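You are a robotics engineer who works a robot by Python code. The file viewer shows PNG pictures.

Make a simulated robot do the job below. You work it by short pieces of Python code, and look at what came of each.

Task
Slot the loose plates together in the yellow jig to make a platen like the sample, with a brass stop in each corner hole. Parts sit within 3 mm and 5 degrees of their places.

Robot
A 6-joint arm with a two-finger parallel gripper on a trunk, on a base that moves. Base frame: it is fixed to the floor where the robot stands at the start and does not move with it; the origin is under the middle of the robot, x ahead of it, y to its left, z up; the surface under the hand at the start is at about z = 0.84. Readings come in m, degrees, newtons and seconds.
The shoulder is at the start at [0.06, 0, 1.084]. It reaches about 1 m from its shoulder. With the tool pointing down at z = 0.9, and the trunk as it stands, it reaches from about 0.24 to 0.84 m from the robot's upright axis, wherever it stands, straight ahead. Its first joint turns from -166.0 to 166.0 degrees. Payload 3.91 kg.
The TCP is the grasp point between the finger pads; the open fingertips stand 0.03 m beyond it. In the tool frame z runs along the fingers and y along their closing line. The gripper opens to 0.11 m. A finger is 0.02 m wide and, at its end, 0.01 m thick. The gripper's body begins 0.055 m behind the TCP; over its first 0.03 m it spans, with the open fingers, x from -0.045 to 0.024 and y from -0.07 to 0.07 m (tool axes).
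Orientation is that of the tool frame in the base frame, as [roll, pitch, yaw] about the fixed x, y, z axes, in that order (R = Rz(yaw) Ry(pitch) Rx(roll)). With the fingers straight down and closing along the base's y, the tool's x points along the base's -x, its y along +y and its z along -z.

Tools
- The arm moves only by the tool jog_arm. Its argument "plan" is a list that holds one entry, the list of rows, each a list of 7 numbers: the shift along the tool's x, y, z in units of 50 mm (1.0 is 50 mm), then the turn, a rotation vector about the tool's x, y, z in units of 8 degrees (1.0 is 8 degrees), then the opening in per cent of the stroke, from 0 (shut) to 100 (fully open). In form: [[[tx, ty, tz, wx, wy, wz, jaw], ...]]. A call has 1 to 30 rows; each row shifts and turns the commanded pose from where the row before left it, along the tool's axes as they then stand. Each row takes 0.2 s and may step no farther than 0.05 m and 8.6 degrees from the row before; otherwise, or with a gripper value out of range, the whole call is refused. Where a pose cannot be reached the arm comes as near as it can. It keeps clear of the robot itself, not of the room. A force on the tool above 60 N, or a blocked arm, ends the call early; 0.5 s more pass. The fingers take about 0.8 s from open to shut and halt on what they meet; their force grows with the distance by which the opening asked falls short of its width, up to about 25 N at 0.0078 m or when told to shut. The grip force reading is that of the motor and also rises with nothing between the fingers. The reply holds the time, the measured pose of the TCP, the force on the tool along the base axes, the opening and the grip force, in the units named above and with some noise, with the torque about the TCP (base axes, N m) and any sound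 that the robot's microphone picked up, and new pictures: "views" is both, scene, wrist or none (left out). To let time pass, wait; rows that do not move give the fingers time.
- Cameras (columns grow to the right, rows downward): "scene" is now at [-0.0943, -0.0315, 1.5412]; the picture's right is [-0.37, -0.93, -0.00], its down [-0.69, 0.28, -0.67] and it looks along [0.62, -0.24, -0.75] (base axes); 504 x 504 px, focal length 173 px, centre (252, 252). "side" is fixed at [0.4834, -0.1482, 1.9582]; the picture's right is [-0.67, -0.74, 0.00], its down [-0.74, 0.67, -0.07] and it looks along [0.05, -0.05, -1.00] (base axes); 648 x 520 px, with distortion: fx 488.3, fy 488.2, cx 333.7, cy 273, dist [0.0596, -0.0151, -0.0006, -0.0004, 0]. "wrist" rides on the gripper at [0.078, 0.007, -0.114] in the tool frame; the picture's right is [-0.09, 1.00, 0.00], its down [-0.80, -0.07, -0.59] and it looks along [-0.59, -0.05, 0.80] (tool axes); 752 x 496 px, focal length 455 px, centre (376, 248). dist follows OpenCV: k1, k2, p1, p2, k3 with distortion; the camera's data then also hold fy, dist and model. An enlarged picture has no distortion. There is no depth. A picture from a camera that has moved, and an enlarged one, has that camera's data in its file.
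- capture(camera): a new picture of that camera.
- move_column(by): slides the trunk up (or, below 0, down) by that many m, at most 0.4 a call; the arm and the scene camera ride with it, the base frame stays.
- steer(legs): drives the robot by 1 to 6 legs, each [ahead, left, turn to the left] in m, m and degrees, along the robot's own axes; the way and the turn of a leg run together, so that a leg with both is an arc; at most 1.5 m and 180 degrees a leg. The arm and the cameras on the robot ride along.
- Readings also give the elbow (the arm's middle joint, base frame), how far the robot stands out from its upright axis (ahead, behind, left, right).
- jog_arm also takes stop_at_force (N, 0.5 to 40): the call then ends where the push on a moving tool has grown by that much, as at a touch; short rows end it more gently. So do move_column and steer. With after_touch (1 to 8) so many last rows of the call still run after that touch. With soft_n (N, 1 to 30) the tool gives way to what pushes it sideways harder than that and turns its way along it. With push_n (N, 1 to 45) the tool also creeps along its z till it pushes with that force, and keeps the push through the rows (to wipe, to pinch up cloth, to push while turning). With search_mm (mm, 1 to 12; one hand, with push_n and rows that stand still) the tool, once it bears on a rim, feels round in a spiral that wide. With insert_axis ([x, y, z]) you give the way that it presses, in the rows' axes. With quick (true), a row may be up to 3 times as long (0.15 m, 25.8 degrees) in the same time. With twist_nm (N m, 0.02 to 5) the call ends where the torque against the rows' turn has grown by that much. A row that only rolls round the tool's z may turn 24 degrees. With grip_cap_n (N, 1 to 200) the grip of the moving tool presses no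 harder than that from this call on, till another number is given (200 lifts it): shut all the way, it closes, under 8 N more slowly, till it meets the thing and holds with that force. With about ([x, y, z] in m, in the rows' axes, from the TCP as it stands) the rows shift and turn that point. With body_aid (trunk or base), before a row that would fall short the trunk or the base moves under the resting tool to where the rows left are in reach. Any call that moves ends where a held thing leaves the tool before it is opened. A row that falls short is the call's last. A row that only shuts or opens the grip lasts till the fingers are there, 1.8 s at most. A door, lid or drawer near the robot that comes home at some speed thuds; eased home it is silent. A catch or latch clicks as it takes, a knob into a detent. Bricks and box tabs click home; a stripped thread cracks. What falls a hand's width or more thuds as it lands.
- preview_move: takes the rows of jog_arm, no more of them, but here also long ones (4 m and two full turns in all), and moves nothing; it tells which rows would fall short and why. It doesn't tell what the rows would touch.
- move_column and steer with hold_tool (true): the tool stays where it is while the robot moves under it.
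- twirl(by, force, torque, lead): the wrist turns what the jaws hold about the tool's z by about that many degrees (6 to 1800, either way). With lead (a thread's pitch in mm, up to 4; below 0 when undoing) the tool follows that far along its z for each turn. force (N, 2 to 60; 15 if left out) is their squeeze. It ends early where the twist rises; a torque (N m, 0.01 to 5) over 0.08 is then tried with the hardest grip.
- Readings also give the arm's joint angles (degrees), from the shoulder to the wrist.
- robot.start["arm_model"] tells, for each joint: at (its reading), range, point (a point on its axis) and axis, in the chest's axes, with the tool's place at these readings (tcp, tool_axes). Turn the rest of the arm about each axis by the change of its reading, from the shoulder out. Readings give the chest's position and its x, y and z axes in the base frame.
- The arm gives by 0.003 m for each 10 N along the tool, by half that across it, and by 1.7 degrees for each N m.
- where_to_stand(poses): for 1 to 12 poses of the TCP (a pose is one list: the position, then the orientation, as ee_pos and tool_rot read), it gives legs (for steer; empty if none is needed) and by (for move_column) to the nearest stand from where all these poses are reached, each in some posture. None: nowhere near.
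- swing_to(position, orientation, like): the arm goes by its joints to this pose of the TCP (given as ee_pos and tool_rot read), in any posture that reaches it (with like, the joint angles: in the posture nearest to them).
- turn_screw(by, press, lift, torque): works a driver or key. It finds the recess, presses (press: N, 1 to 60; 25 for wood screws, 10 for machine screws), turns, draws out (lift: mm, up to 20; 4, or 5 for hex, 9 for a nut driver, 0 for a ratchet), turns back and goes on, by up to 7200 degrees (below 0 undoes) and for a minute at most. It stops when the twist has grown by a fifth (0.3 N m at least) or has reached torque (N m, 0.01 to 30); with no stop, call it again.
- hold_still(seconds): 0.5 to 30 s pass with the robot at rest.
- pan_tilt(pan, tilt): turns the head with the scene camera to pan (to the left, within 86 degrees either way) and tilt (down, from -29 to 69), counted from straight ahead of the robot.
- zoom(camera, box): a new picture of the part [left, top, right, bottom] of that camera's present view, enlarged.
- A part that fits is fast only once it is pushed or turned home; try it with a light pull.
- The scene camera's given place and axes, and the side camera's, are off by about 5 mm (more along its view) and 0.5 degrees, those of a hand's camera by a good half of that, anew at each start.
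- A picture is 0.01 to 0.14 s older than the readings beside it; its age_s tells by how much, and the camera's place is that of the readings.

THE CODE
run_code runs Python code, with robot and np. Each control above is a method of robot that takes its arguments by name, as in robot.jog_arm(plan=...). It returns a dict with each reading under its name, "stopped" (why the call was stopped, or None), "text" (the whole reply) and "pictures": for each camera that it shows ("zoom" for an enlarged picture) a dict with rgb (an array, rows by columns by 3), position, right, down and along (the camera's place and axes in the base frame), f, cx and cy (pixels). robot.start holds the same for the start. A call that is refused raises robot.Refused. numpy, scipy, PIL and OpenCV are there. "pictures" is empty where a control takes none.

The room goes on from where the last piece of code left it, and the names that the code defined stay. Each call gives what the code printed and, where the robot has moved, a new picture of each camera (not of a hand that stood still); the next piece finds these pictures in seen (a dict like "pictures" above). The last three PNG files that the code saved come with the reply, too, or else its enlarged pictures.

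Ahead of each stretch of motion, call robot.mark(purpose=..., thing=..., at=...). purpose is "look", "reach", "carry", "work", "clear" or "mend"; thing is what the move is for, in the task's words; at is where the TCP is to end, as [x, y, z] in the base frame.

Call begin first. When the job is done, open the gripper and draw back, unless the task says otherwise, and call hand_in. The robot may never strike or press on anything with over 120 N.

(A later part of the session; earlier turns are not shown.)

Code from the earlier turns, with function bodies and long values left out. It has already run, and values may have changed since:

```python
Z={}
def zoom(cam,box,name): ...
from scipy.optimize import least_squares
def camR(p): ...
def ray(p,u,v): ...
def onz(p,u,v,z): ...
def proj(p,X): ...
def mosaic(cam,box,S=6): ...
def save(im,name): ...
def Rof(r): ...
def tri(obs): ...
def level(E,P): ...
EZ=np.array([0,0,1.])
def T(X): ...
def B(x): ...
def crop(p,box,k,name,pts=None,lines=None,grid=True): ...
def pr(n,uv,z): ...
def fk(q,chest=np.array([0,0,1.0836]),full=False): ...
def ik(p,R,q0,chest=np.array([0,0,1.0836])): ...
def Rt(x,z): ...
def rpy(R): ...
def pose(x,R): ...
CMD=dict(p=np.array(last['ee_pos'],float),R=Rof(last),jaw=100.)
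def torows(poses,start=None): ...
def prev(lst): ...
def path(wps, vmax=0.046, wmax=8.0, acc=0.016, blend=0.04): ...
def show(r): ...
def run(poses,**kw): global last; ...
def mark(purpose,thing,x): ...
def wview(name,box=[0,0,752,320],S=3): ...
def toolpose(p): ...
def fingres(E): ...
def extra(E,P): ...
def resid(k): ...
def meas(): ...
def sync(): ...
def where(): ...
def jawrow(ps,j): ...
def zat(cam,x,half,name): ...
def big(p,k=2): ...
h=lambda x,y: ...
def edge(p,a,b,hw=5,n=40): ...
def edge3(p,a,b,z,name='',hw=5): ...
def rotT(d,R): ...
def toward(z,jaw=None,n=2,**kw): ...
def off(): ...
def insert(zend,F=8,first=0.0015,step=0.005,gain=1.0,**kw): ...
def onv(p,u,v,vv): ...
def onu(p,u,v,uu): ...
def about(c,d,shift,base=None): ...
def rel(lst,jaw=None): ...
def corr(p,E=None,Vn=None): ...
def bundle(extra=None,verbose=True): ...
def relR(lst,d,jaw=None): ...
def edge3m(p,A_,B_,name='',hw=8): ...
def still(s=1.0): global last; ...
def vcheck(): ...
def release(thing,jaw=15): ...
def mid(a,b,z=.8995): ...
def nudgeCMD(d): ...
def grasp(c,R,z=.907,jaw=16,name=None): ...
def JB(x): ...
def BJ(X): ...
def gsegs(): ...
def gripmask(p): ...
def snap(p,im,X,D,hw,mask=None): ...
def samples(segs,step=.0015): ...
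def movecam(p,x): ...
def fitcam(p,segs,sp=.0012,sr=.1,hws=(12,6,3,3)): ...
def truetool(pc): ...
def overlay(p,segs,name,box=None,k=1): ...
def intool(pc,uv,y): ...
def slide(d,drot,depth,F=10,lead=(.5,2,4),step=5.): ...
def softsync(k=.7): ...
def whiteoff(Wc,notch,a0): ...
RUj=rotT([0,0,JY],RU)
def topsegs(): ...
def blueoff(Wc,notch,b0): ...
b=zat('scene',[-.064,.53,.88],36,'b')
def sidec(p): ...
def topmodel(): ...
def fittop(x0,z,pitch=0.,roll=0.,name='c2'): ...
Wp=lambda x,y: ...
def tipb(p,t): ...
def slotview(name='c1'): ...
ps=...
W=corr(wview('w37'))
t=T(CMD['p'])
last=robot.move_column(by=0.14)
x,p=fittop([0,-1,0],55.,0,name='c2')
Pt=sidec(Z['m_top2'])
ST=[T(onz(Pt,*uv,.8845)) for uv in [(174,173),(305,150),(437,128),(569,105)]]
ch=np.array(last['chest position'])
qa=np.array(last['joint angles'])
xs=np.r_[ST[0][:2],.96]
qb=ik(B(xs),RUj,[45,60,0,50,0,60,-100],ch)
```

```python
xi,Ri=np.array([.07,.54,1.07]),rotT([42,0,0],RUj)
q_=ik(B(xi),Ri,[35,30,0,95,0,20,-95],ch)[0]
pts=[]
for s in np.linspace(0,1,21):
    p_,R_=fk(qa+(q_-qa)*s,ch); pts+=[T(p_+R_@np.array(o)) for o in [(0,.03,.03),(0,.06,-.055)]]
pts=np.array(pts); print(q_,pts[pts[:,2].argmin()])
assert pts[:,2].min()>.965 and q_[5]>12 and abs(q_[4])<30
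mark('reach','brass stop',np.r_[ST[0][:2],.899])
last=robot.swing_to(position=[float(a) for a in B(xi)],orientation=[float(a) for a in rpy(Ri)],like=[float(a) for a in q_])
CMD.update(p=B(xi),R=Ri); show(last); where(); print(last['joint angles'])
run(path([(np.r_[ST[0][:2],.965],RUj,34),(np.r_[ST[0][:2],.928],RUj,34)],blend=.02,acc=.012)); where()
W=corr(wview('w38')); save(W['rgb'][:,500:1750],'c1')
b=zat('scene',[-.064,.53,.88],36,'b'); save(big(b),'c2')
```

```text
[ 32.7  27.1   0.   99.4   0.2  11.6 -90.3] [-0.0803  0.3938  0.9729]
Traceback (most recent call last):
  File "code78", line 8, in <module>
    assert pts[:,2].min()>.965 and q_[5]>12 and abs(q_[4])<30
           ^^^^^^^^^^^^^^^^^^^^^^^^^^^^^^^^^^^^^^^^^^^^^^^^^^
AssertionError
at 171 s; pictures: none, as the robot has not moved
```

```python
xi,Ri=np.array([.07,.54,1.07]),rotT([35,0,0],RUj)
q_=ik(B(xi),Ri,[35,30,0,95,0,20,-95],ch)[0]
pts=[]
for s in np.linspace(0,1,21):
    p_,R_=fk(qa+(q_-qa)*s,ch); pts+=[T(p_+R_@np.array(o)) for o in [(0,.03,.03),(0,.06,-.055)]]
pts=np.array(pts); print(q_,pts[pts[:,2].argmin()])
assert pts[:,2].min()>.96 and q_[5]>12 and abs(q_[4])<30
mark('reach','brass stop',np.r_[ST[0][:2],.899])
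last=robot.swing_to(position=[float(a) for a in B(xi)],orientation=[float(a) for a in rpy(Ri)],like=[float(a) for a in q_])
CMD.update(p=B(xi),R=Ri); show(last); where(); print(last['joint angles'])
run(path([(np.r_[ST[0][:2],.965],RUj,34),(np.r_[ST[0][:2],.928],RUj,34)],blend=.02,acc=.012)); where()
W=corr(wview('w38')); save(W['rgb'][:,500:1750],'c1')
b=zat('scene',[-.064,.53,.88],36,'b'); save(big(b),'c2')
```

```text
[ 32.7  27.7   0.   95.2   0.1  22.2 -90.2] [-0.0775  0.5205  0.9676]
t 174.7 stop None | pos [0.0696 0.5392 1.068 ] cmd [0.07 0.54 1.07] rot err [-0.3   0.13  0.07] F [-0.1 -0.2  0.2] M [-0.02  0.03 -0.01] gap 0.0379 grip 0.1
at [0.0693 0.5396 1.069 ] d [-0.7  -0.39 -1.03] [-0.34  0.18 -0.1 ]
[32.6, 27.4, 0.0, 95.2, 0.1, 22.6, -90.0]
t 177.8 stop None | pos [0.2022 0.6705 0.9287] cmd [0.2003 0.6714 0.928 ] rot err [-0.2   0.1   0.16] F [-0.1  0.2  0. ] M [-0.02  0.01  0.02] gap 0.0379 grip 0.2
    {"joints allow a turn about the tool's z of": [270.0, -70.0]}
at [0.2006 0.6699 0.9298] d [ 0.3  -1.43  1.77] [-0.14  0.06  0.13]
cam in tool [ 0.0761  0.0079 -0.1148]
at 178 s; pictures: scene, wrist, side, c1.png, c2.png
```

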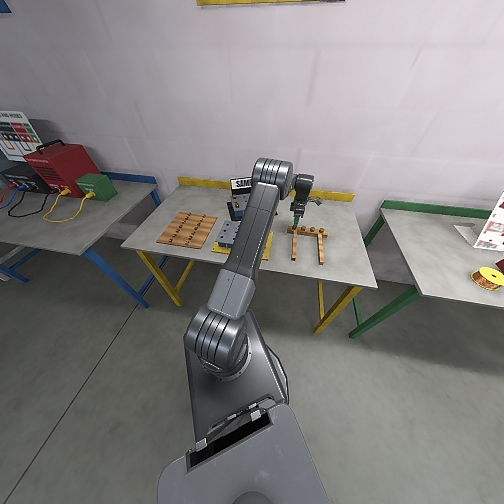

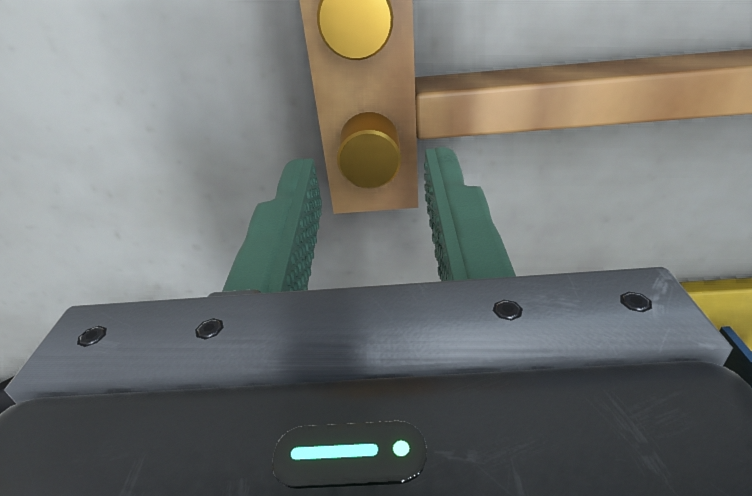

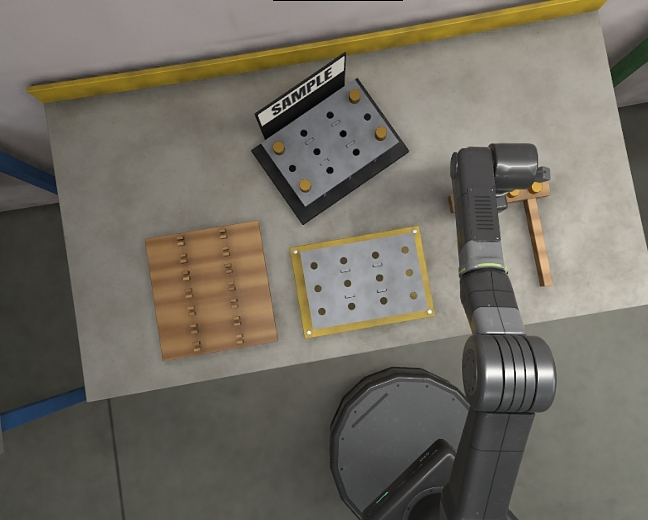

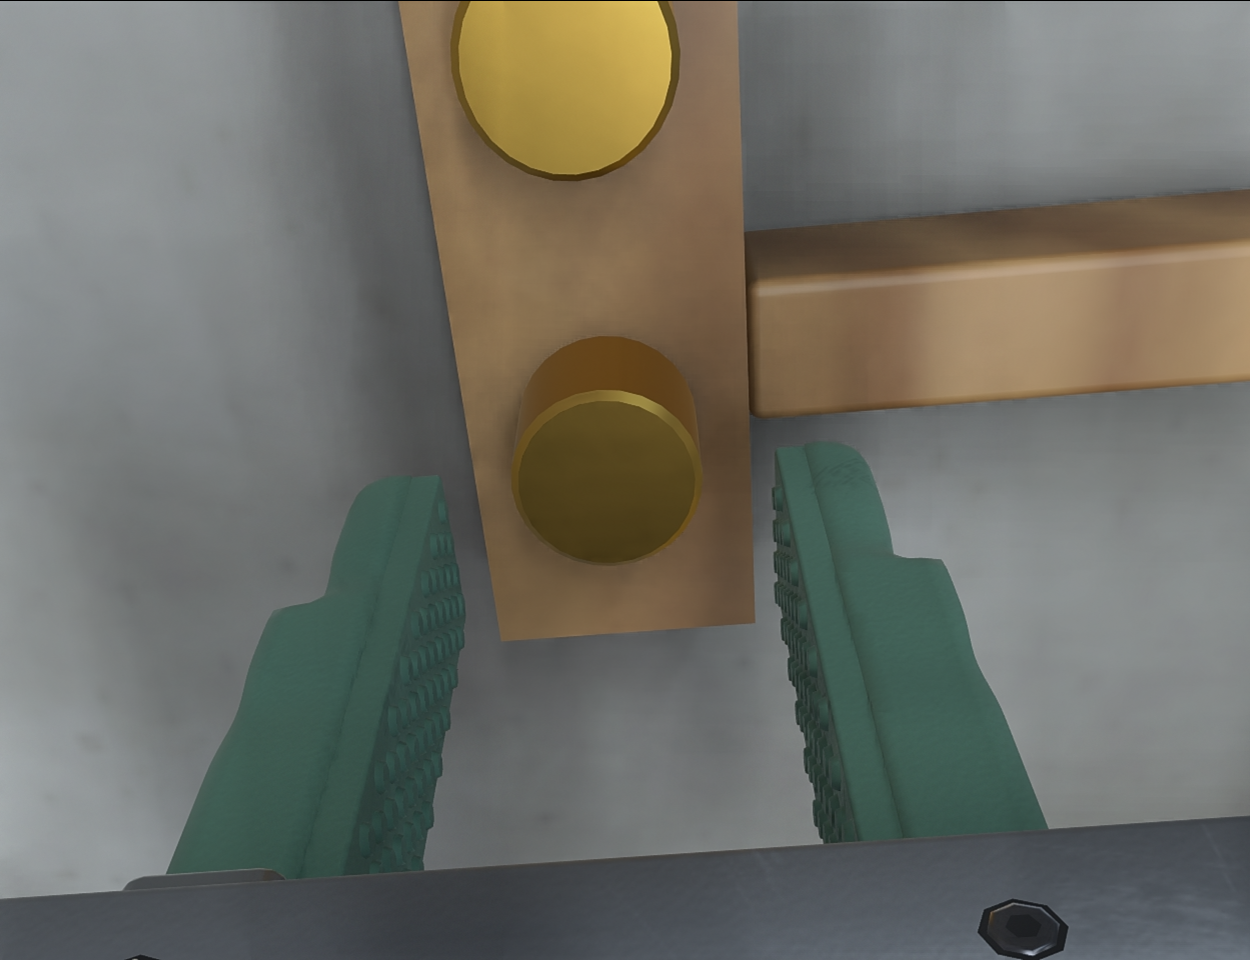

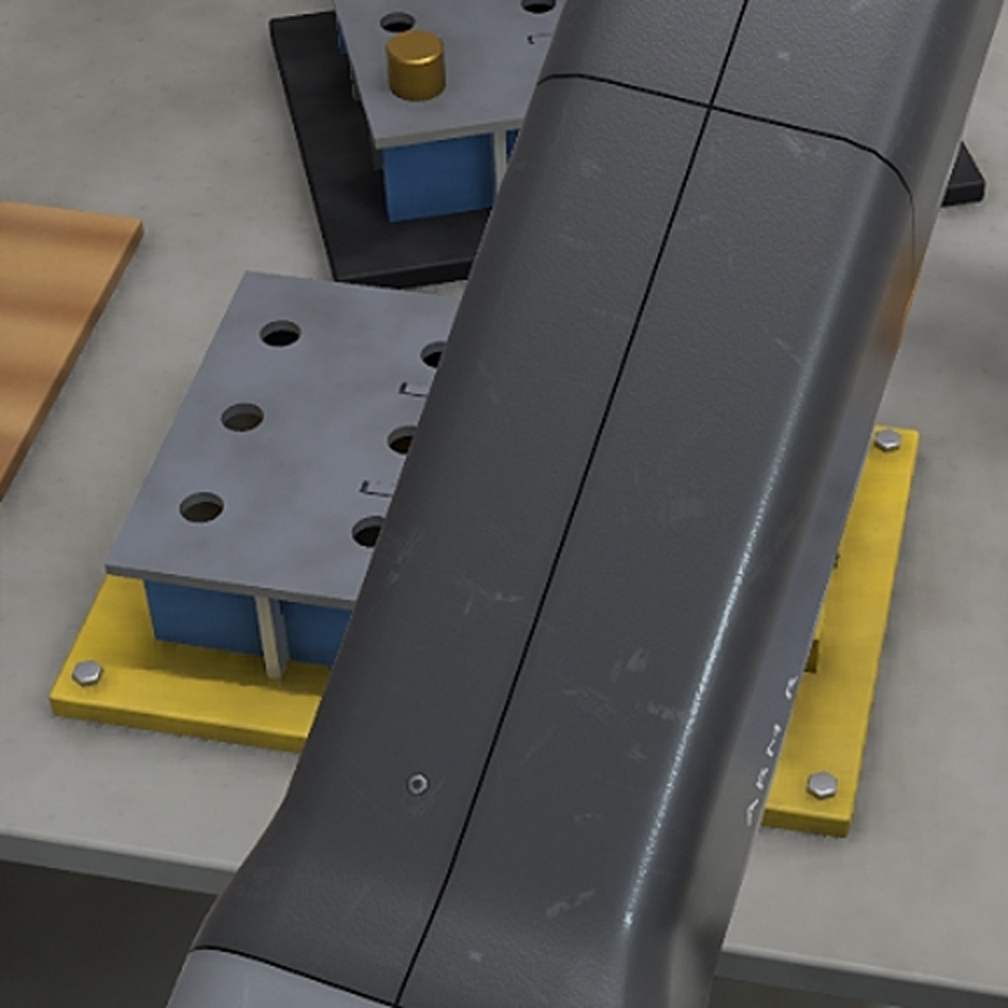

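```python
print(where()); print(CMD)
```

```text
at [0.2006 0.6699 0.9298] d [ 0.3  -1.43  1.77] [-0.14  0.06  0.13]
(array([0.2006, 0.6699, 0.9298]), array([[-0.5378, -0.8431, -0.0015],
       [-0.8431,  0.5378,  0.0023],
       [-0.0011,  0.0025, -1.    ]]))
{'p': array([ 0.4565, -0.5314,  0.928 ]), 'R': array([[-0.5397, -0.8419,  0.    ],
       [-0.8419,  0.5397,  0.    ],
       [-0.    ,  0.    , -1.    ]]), 'jaw': 34}
at 178 s; pictures: none, as the robot has not moved
```

```python
W=corr(wview('w39',box=[0,0,752,496],S=2))
save(W['rgb'],'a.png')
p=zat('side',[0.07,0.6,0.89],150,'s40'); save(p['rgb'],'b.png')
print(ST)
```

```text
cam in tool [ 0.0761  0.0079 -0.1148]
[array([0.2003, 0.6714, 0.8845]), array([0.2499, 0.6717, 0.8845]), array([0.2999, 0.6716, 0.8845]), array([0.35  , 0.6718, 0.8845])]
at 178 s; pictures: a.png.png, b.png.png
```

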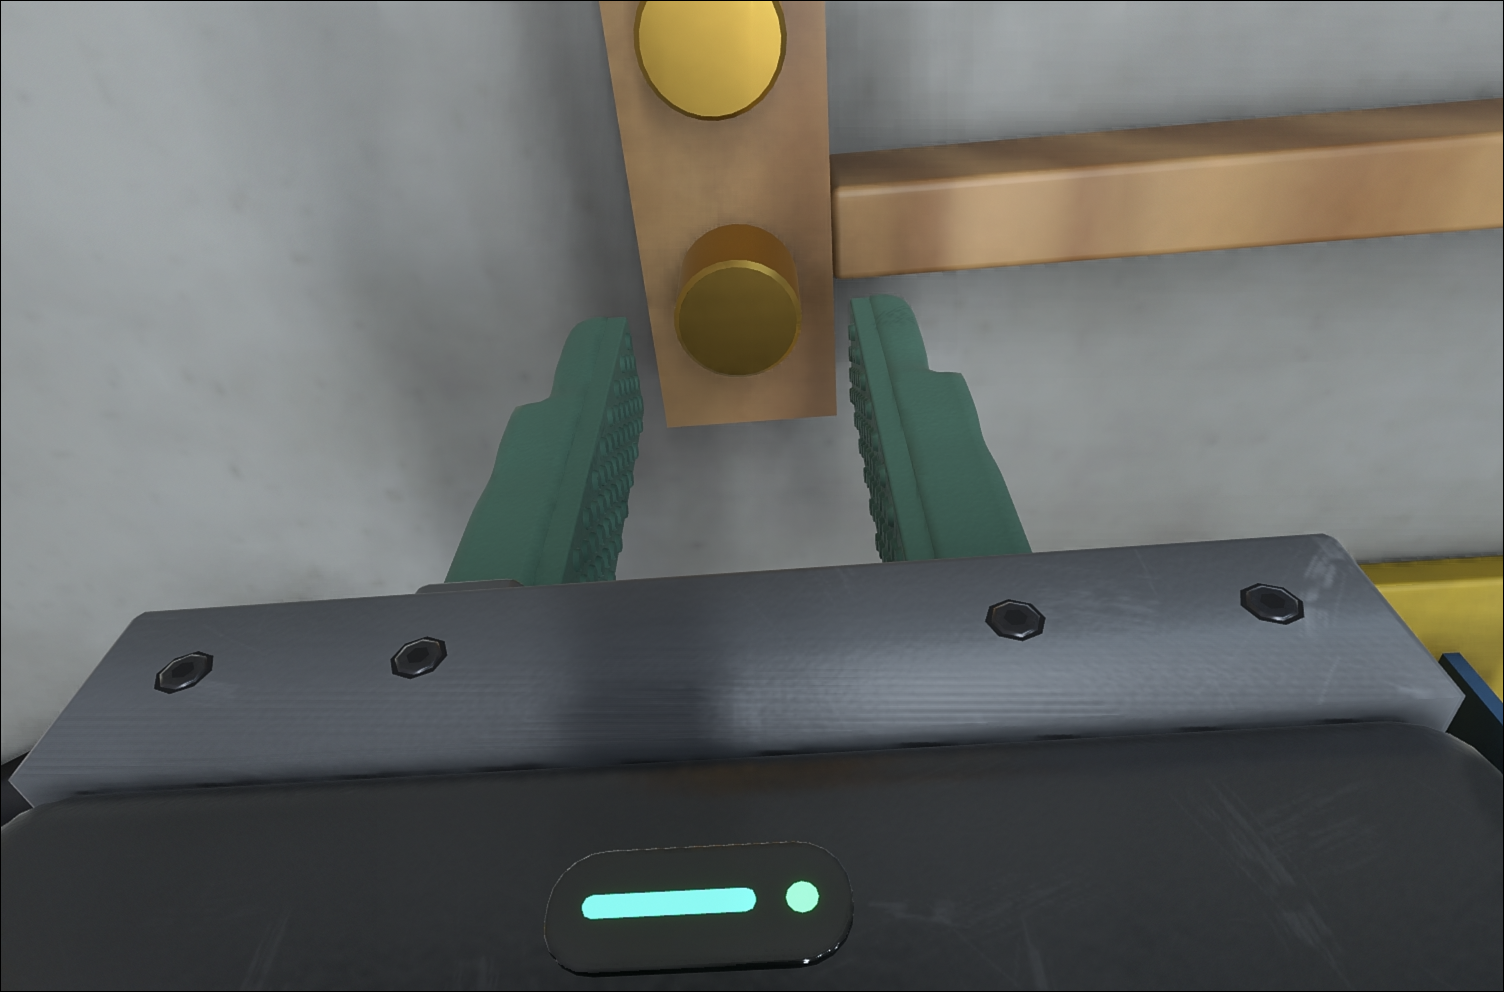

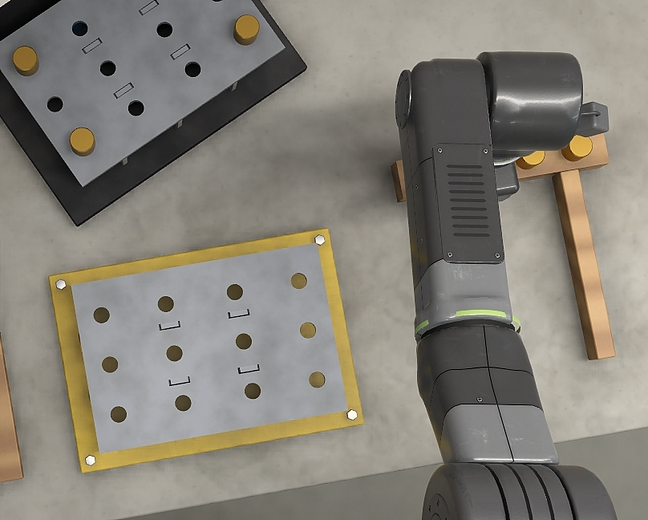

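```python
def fitcirc(p,c,r,hws=(10,5,3),arc=None,fitr=True,usemask=True,verbose=True):
    # c: table xyz; horizontal circle. returns table xyz, r
    th=np.linspace(0,2*np.pi,90,endpoint=False) if arc is None else np.radians(np.linspace(arc[0],arc[1],60))
    U=np.c_[np.cos(th),np.sin(th),0*th]; D=B(np.c_[-np.sin(th),np.cos(th),0*th])
    im=p['rgb'].astype(np.float32); m=gripmask(p) if (usemask and p.get('cam')=='wrist') else None
    x=np.array([c[0],c[1],r])*1000
    pts=lambda x:B(U*(x[2]/1000 if fitr else r)+[x[0]/1000,x[1]/1000,c[2]])
    for hw in hws:
        ok,q,n=snap(p,im,pts(x),D,hw,m)
        s=least_squares(lambda x:((proj(p,pts(x)[ok])-q[ok])*n[ok]).sum(1),x,loss='cauchy',f_scale=hw/4); x=s.x
    if verbose: print('circle',x.round(2),'n',ok.sum(),'med %.2f'%np.median(abs(s.fun)))
    return np.array([x[0]/1000,x[1]/1000,c[2]]),x[2]/1000
def circ(c,r):
    th=np.linspace(0,2*np.pi,61); return B(np.c_[np.cos(th),np.sin(th),0*th]*r+np.array(c))
W=corr(wview('w39'))
print(T(truetool(W)[0]))
c1=T(onz(W,1106,481,.885)); c2=T(onz(W,1065,60,.885)); print(c1,c2)
a,ra=fitcirc(W,c1,.011,hws=(5,3,3)); b,rb=fitcirc(W,c2,.011,hws=(5,3,3))
a2,ra2=fitcirc(W,[a[0],a[1],.865],.012,arc=(-60,60),fitr=False)
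overlay(W,[circ(a,ra),circ(b,rb),circ(a2,.012)],'a',box=(800,0,1400,700),k=1.5);
```

```text
cam in tool [ 0.0761  0.0079 -0.1148]
[0.2006 0.6699 0.9298]
[0.2009 0.671  0.885 ] [0.2508 0.671  0.885 ]
circle [200.38 671.03  11.51] n 90 med 0.04
circle [250.57 671.01  11.52] n 59 med 0.15
circle [200.96 671.03  12.  ] n 60 med 0.45
at 178 s; pictures: a.png
```

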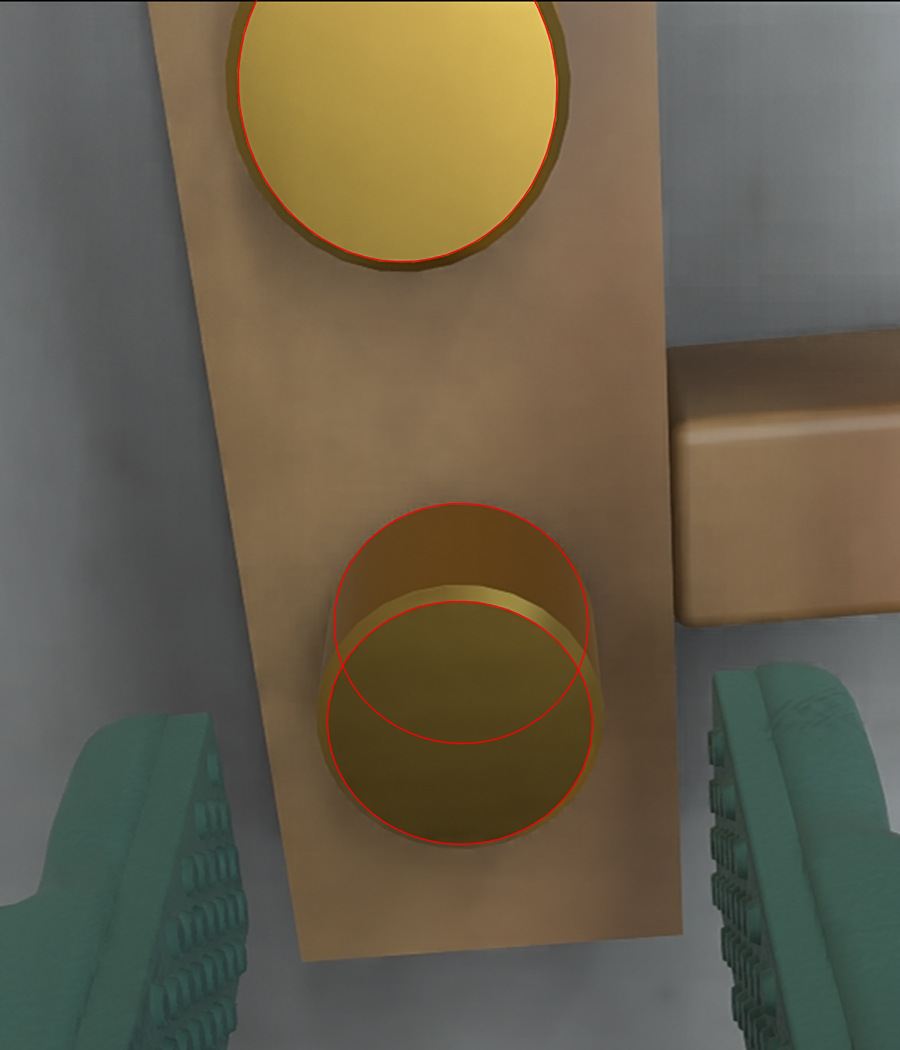

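```python
mark('reach','brass stop',[.2003,.671,.899])
r=run(path([([.2002,.6718,.8985],RUj,34)],acc=.008),stop_at_force=12); where()
if not r['stopped']:
    r=run(jawrow([],0)); where(); print(r['finger_gap'],r['grip_force'],r['text'][:600])
W=corr(wview('w40')); save(W,'a')
```

```text
t 179.4 stop None | pos [0.2014 0.6711 0.899 ] cmd [0.2002 0.6718 0.8985] rot err [-0.    0.1   0.06] F [-0.1  0.   0.9] M [-0.02 -0.   -0.02] gap 0.0379 grip 0.1
    {"joints allow a turn about the tool's z of": [270.0, -70.0]}
at [0.2005 0.6705 0.8985] d [ 0.34 -1.31 -0.  ] [-0.33  0.03  0.16]
t 180.2 stop None | pos [0.2009 0.6713 0.8989] cmd [0.2002 0.6718 0.8985] rot err [-0.1   0.1   0.06] F [-1.2  0.2  0. ] M [0.02 0.   0.04] gap 0.024 grip 25.1
    {'mean force': [0.03, -0.03, 0.21], "joints allow a turn about the tool's z of": [270.0, -70.0]}
at [0.2001 0.6707 0.8983] d [-0.13 -1.15 -0.19] [-0.4   0.04  0.16]
0.024 25.1 time: 180.2
ee_pos: [0.4562, -0.5319, 0.8989]
tool_rot: [179.9, 0.1, -122.6]
force: [0.8, 0.9, 0.0]
mean force: [0.03, -0.03, 0.21]
ft_torque: [-0.01, -0.02, 0.04]
finger_gap: 0.024
grip_force: 25.1
joint angles: [43.5, 68.3, 0.0, 41.8, 0.0, 70.0, -101.1]
elbow: [0.2677, -0.2637, 1.277]
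joints allow a turn about the tool's z of: [270.0, -70.0]
trunk travel left (down, up): [-0.485, 0.055]
robot x, y, heading: [-0.0735, 0.0017, -0.1]
stands out: [0.625, 0.28, 0.28, 0.62]
chest position: [-0.0679, -0.0019, 1.0691]
chest axes: [[1.0, 0.0001, -0.0014], [-0.0001, 1.0, 0.0019], [0.0014, -0.0019, 1.0
cam in tool [ 0.0768  0.0071 -0.1132]
at 180 s; pictures: scene, wrist, side
```

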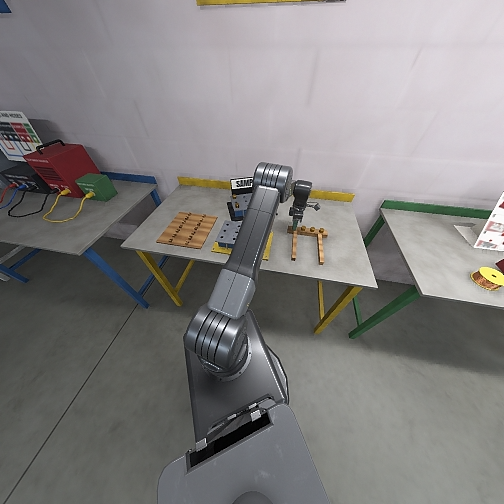

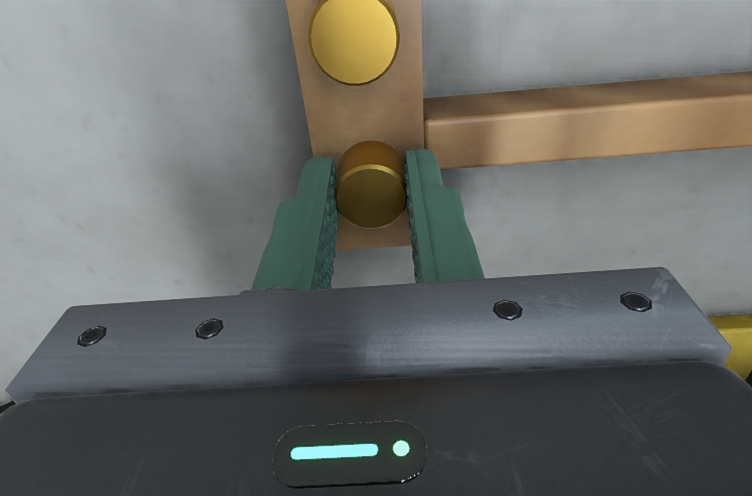

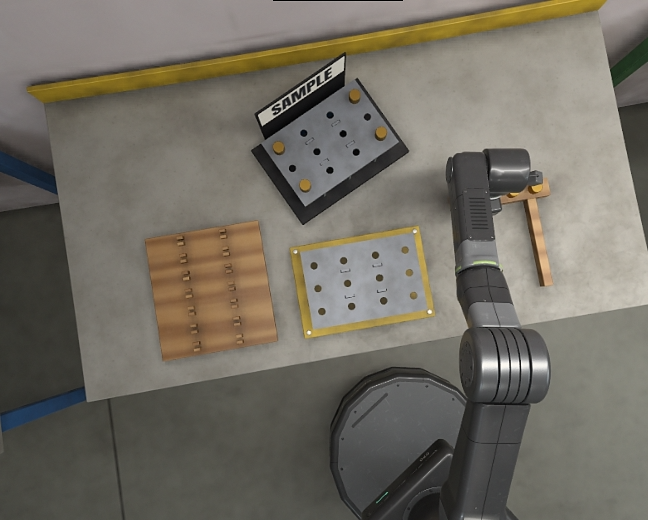

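```python
t0,R0=truetool(W)
a,ra=fitcirc(W,[.2003,.671,.885],.0115,hws=(6,3,3))
inT=R0.T@(B(a)-t0); print('head top in tool',inT*1000, 'axis in tool',R0.T@np.array([0,0,-1.]))
HOLES=[T(JB([sa*100-.17,sb*50-.93,55])).ravel() for sa,sb in [(-1,1),(-1,-1),(1,-1),(1,1)]]; print(HOLES)
h=HOLES[0]; p0=T(CMD['p'])
mark('carry','brass stop',[h[0],h[1],.940])
ps=path([([p0[0],p0[1],.985],RUj,0),([h[0],h[1],.985],RUj,0),([h[0],h[1],.970],RUj,0)],acc=.012,blend=.04)
print(len(ps)); print(np.array([T(p[0]) for p in ps]))
```

```text
circle [201.11 670.55  11.4 ] n 81 med 0.14
head top in tool [ 1.0505  0.0126 13.3083] axis in tool [ 0.0007 -0.0071  1.    ]
[array([-0.1645,  0.5803,  0.9058]), array([-0.1644,  0.4803,  0.9058]), array([0.0356, 0.4805, 0.9058]), array([0.0355, 0.5805, 0.9058])]
14
[[ 0.2002  0.6718  0.9057]
 [ 0.2002  0.6718  0.9249]
 [ 0.1995  0.6716  0.9553]
 [ 0.1823  0.6673  0.9809]
 [ 0.1417  0.6571  0.985 ]
 [ 0.0971  0.6459  0.985 ]
 [ 0.0525  0.6347  0.985 ]
 [ 0.0079  0.6235  0.985 ]
 [-0.0367  0.6123  0.985 ]
 [-0.0813  0.6011  0.985 ]
 [-0.1232  0.5906  0.985 ]
 [-0.1535  0.583   0.985 ]
 [-0.1645  0.5803  0.9772]
 [-0.1645  0.5803  0.97  ]]
at 180 s; pictures: none, as the robot has not moved
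```

```python
r=run(ps); where(); W=corr(wview('w41')); save(W,'a')
```

```text
t 183.9 stop None | pos [-0.1643  0.5808  0.9694] cmd [-0.1645  0.5803  0.97  ] rot err [-0.1   0.1   0.06] F [-1.1  0.5 -0.8] M [-0.01 -0.01  0.01] gap 0.024 grip 24.8
    {"joints allow a turn about the tool's z of": [240.0, -100.0]}
at [-0.1657  0.5802  0.9685] d [-1.14 -0.1  -1.49] [-0.32  0.04  0.05]
cam in tool [ 0.0762  0.0074 -0.1129]
at 184 s; pictures: scene, wrist, side
```

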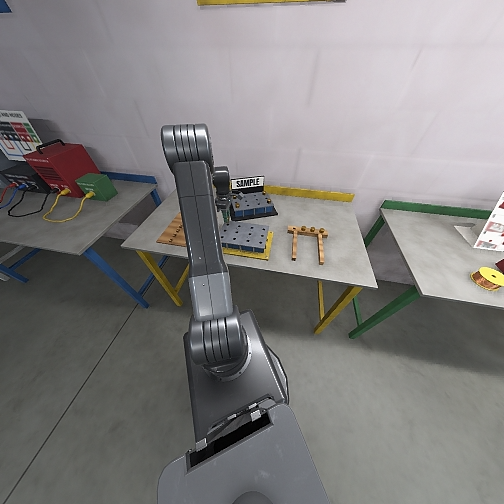

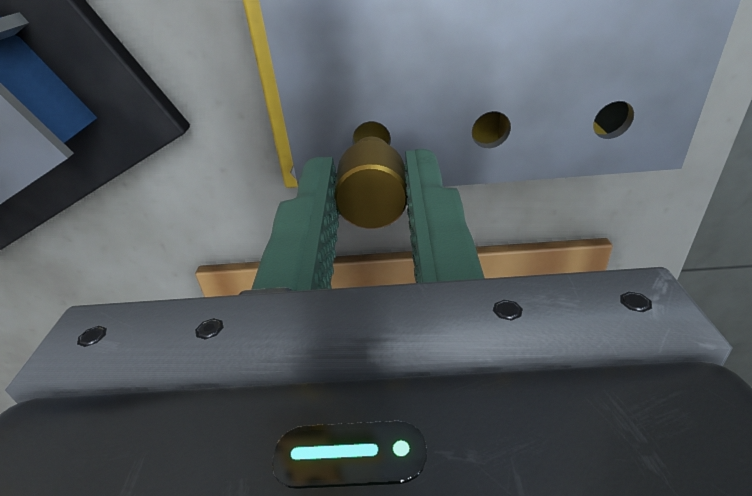

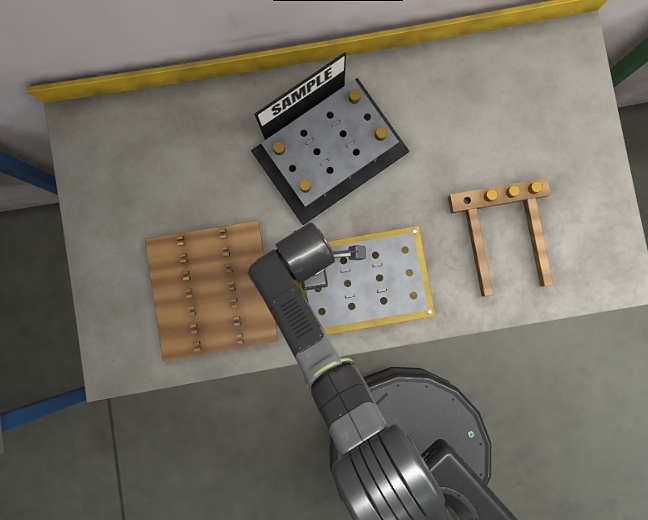

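```python
t1,R1=truetool(W)
zt=.9058
hs=[]
for k,(px,arc) in enumerate([((372*3,139*3),(-70,70)),((491*3,129*3),None),((614*3,119*3),None)]):
    c=T(onz(W,*px,zt)); c,rr=fitcirc(W,c,.0082,hws=(8,4,3),arc=arc); hs.append((c,rr))
ht=T(t1+R1@inT); a,ra=fitcirc(W,ht,.0115,hws=(6,3,3)); print('in tool',R1.T@(B(a)-t1)*1000)
ax=T(R1@(R0.T@np.array([0,0,-1.]))); print(ax)
hb=a+ax*.020; b,rb=fitcirc(W,hb,.0125,hws=(6,3,3),arc=(-60,60),fitr=False)
print('tip',a+ax*.04)
overlay(W,[circ(*h) for h in hs]+[circ(a,ra),circ(hb,.0125),circ(a+ax*.04,.008)],'a',box=(950,250,1950,750),k=1.5)
crop(W,(980,330,1260,700),3,'b',grid=False)
p=zat('scene',[-.1645,.58,.925],42,'sc41'); save(big(p),'c')
```

```text
circle [-164.66  579.94    8.06] n 60 med 0.22
circle [-164.72  529.95    8.07] n 90 med 0.24
circle [-164.76  479.93    8.07] n 90 med 0.23
circle [-164.83  580.1    11.56] n 70 med 0.42
in tool [ 0.8337 -0.0073 13.3083]
[ 0.0001  0.0015 -1.    ]
circle [-164.75  580.07   12.5 ] n 51 med 0.24
tip [-0.1648  0.5802  0.9152]
at 184 s; pictures: a.png, b.png, c.png
```

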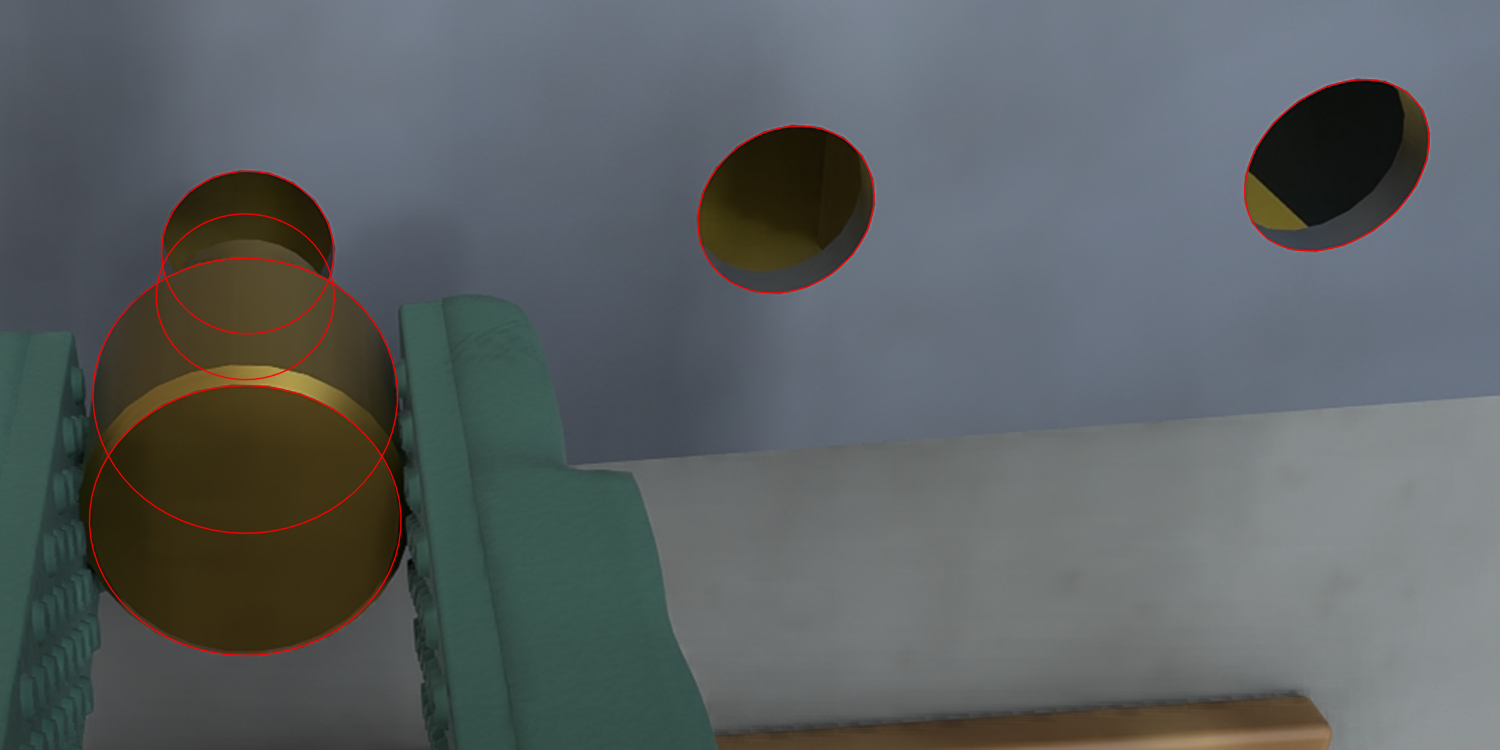

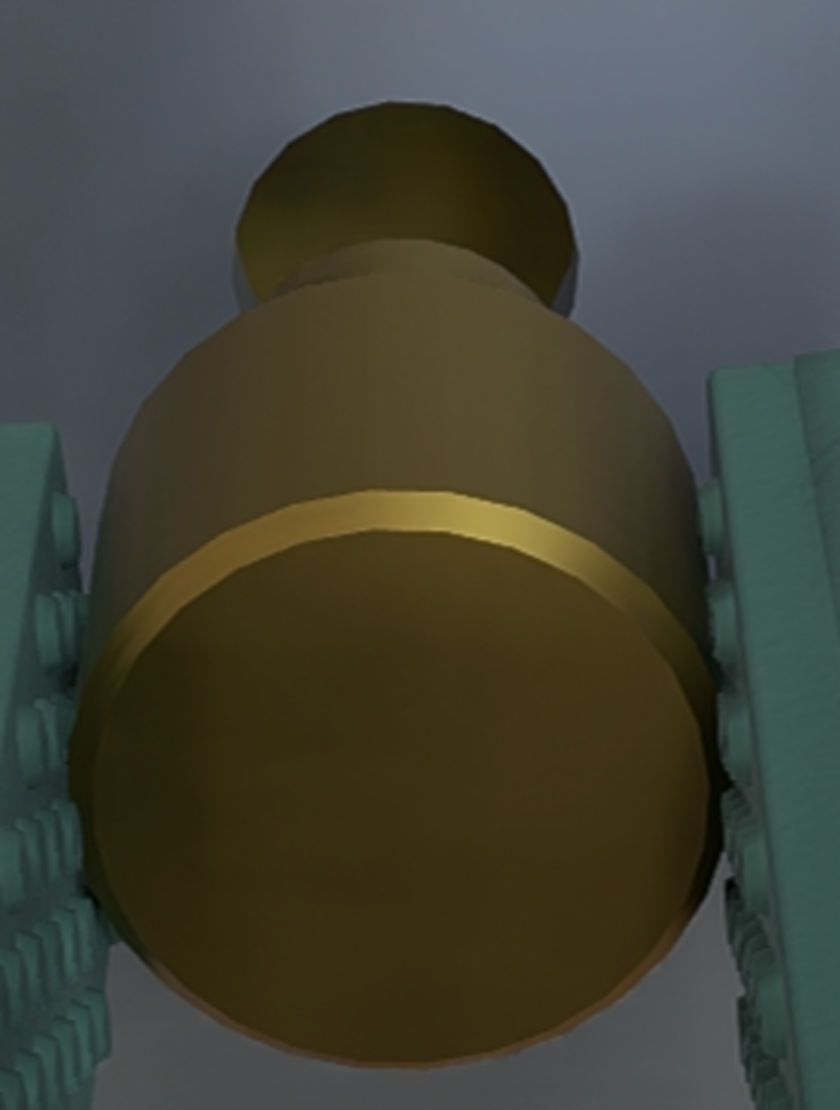

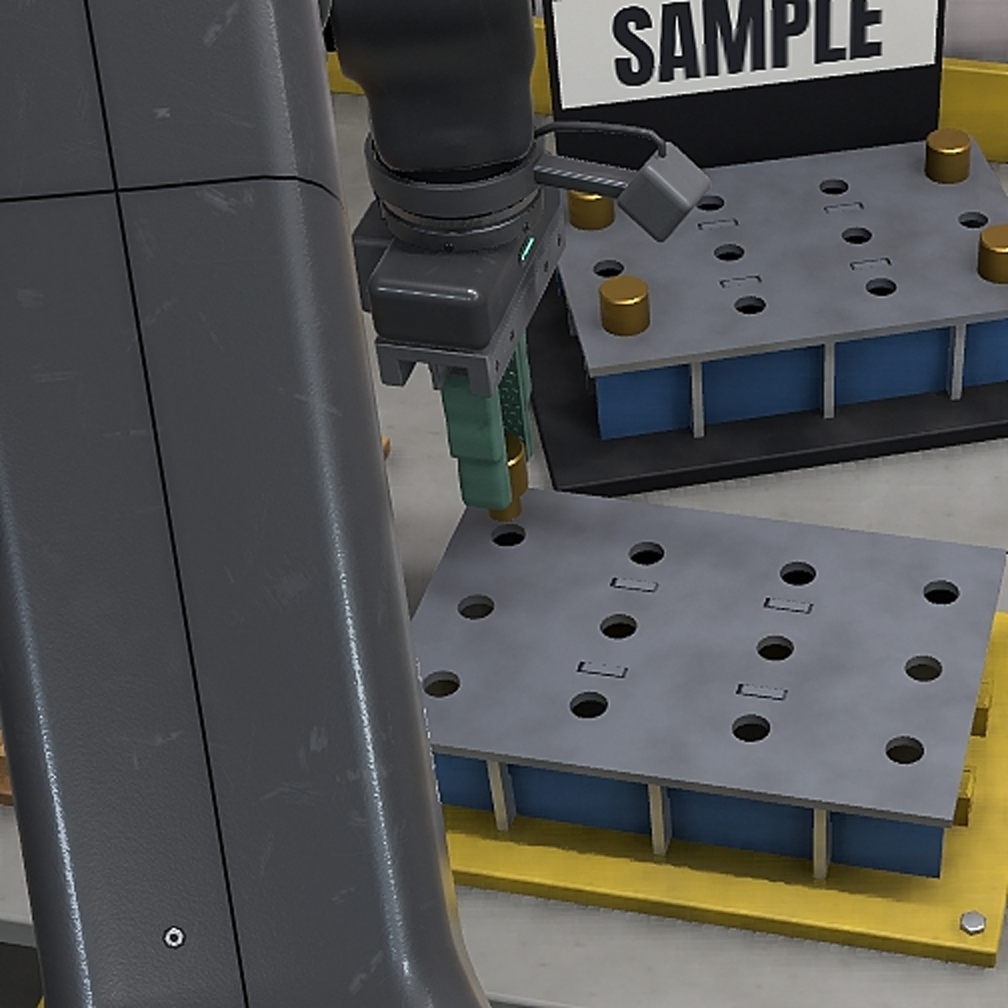

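```python
mark('carry','brass stop',[h[0],h[1],.939])
r=slide([0.1,-0.2],[0,0,0],31.5,F=8,lead=(2,6))
W=corr(wview('w42')); crop(W,(800,250,1900,800),1.5,'a',grid=False)
p=zat('scene',[-.1645,.58,.925],42,'sc42'); save(big(p),'c')
```

```text
t 185.9 stop None | pos [-0.1648  0.5804  0.9408] cmd [-0.1644  0.5801  0.9385] rot err [-0.2   0.2   0.26] F [0.3 0.9 2.4] M [-0.01  0.03 -0.02] gap 0.024 grip 24.5
    {"joints allow a turn about the tool's z of": [240.0, -100.0]}
at [-0.1632  0.5798  0.9403] d [ 1.23 -0.29  1.81] [-0.32  0.11  0.07]
cam in tool [ 0.0791  0.0079 -0.1133]
at 186 s; pictures: scene, wrist, side, a.png, c.png
```

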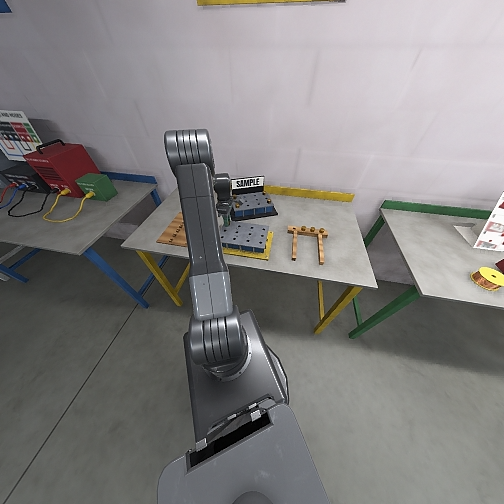

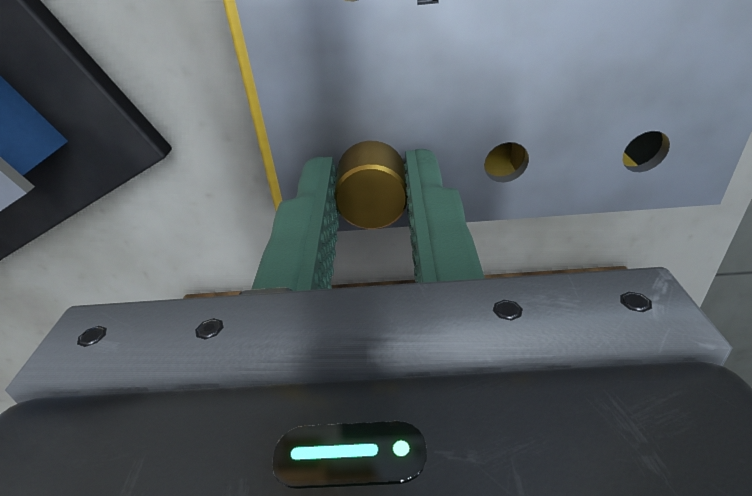

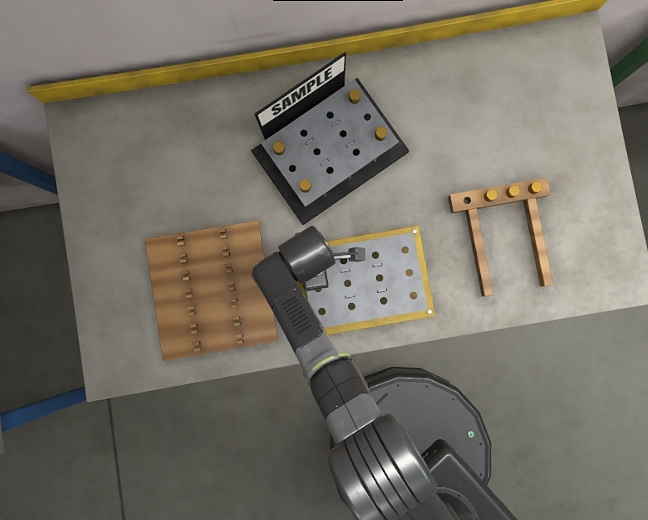

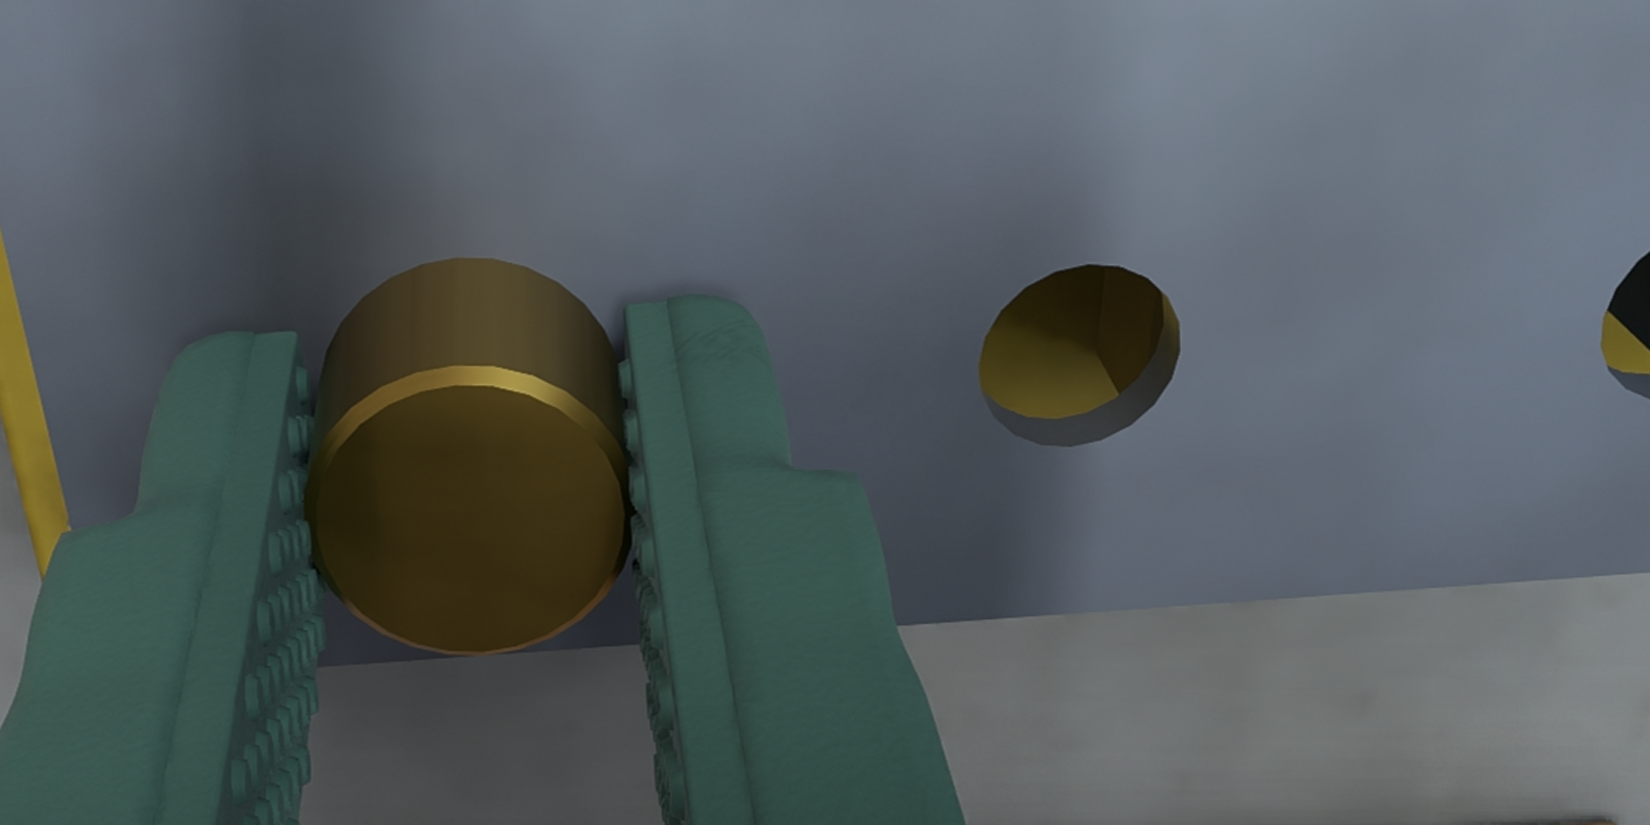

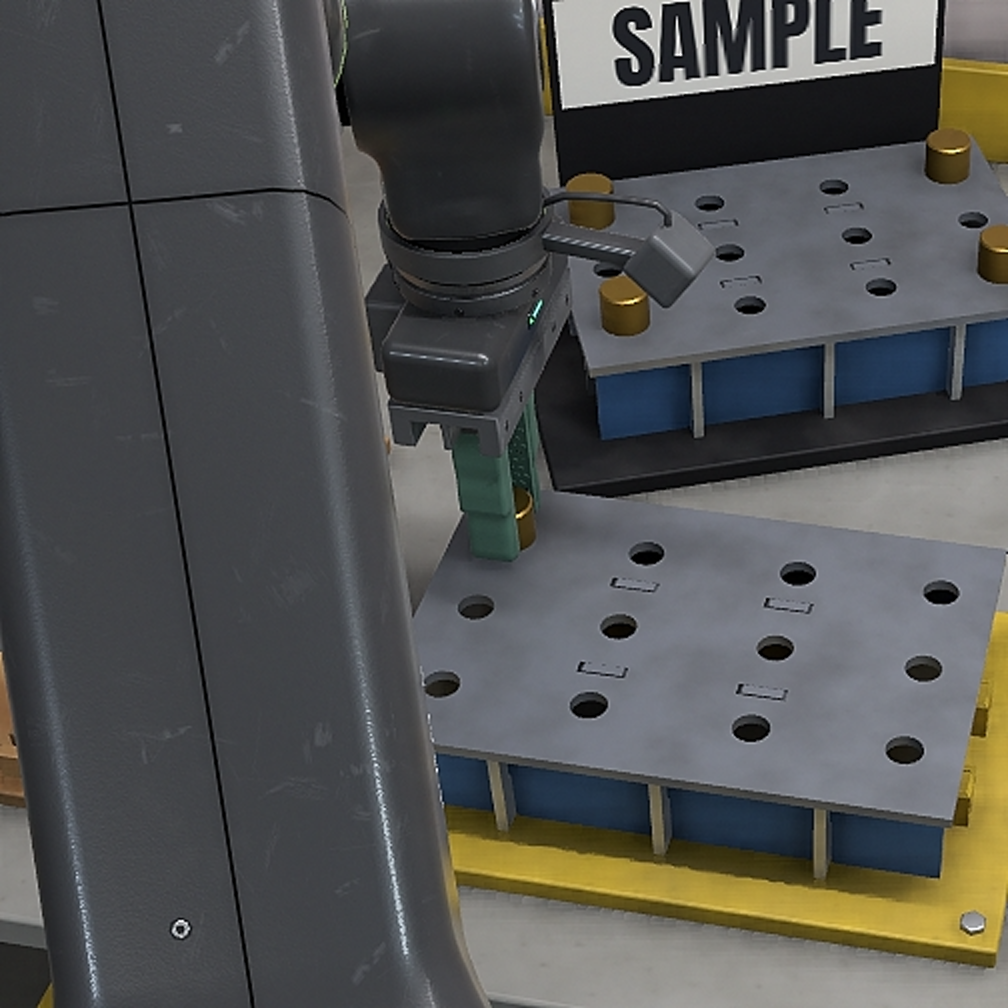

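```python
def platez(W,hA,hB,L):
    a,_=fitcirc(W,hA,.00807,hws=(20,8,3),verbose=False); b,_=fitcirc(W,hB,.00807,hws=(20,8,3),verbose=False)
    cz=W['position'][2]; k=L/np.linalg.norm(a-b); z=cz-(cz-a[2])*k
    c=T(np.array(W['position'])); return z,c+(a-c)*k,c+(b-c)*k
for nm in ('w41','w42'):
    Wn=corr(Z[nm]); t,R=truetool(Wn)
    z,a,b=platez(Wn,(HOLES[0]+HOLES[1])/2,HOLES[1],.05)
    hb=T(t+R@(inT+[0,0,.020]))
    print(nm,'plate z',z,'gap mm',(hb[2]-z)*1000,'hole-head',((2*a-b-hb)*1000).round(2))
```

```text
w41 plate z 0.905856372839585 gap mm 29.349025359457826 hole-head [ -0.03  -0.01 -29.35]
w42 plate z 0.9066224617682419 gap mm 0.3736889941844401 hole-head [-0.66  0.47 -0.37]
at 186 s; pictures: none, as the robot has not moved
```

```python
mark('work','brass stop',[h[0],h[1],.939])
r=run(rel([(-.3,.2,-1),(-.4,.3,-2)]),stop_at_force=6); where(); print(r['force'])
W=corr(wview('w43')); t,R=truetool(W); z,a,b=platez(W,(HOLES[0]+HOLES[1])/2,HOLES[1],.05); hb=T(t+R@(inT+[0,0,.020])); print('gap',(hb[2]-z)*1000,((2*a-b-hb)*1000).round(2))
```

```text
t 187.0 stop stopped in row 2: the force on the tool changed by as much as was asked; the commanded pose now lies on the row's line, as far along as the tool got | pos [-0.1648  0.5806  0.9408] cmd [-0.1648  0.5806  0.9408] rot err [0. 0. 0.] F [-0.2  0.5  0.3] M [0.01 0.02 0.01] gap 0.024 grip 24.6
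    {"joints allow a turn about the tool's z of": [240.0, -100.0], 'stopped in row 2': "the force on the tool changed by as much as was asked; the commanded pose now lies on the row's line, as far along as the tool got"}
time: 187.0
ee_pos: [0.5776, -0.1752, 0.9408]
tool_rot: [179.8, 0.1, -122.4]
force: [0.5, -0.1, 0.3]
ft_torque: [0.01, -0.02, 0.01]
finger_gap: 0.024
grip_force: 24.6
joint angles: [10.6, 53.6, 0.0, 65.4, 0.2, 61.0, -68.3]
elbow: [0.3018, -0.0581, 1.366]
joints allow a turn about the tool's z of: [2
at [-0.1632  0.58    0.9403] d [ 1.61 -0.65 -0.51] [-0.13 -0.   -0.2 ]
[0.5, -0.1, 0.3]
cam in tool [ 0.0793  0.0079 -0.1132]
gap 0.36696735762720145 [-0.64  0.23 -0.37]
at 187 s; pictures: scene, wrist, side, 1155_zoom.png, 1156_zoom.png, 1157_zoom.png
```

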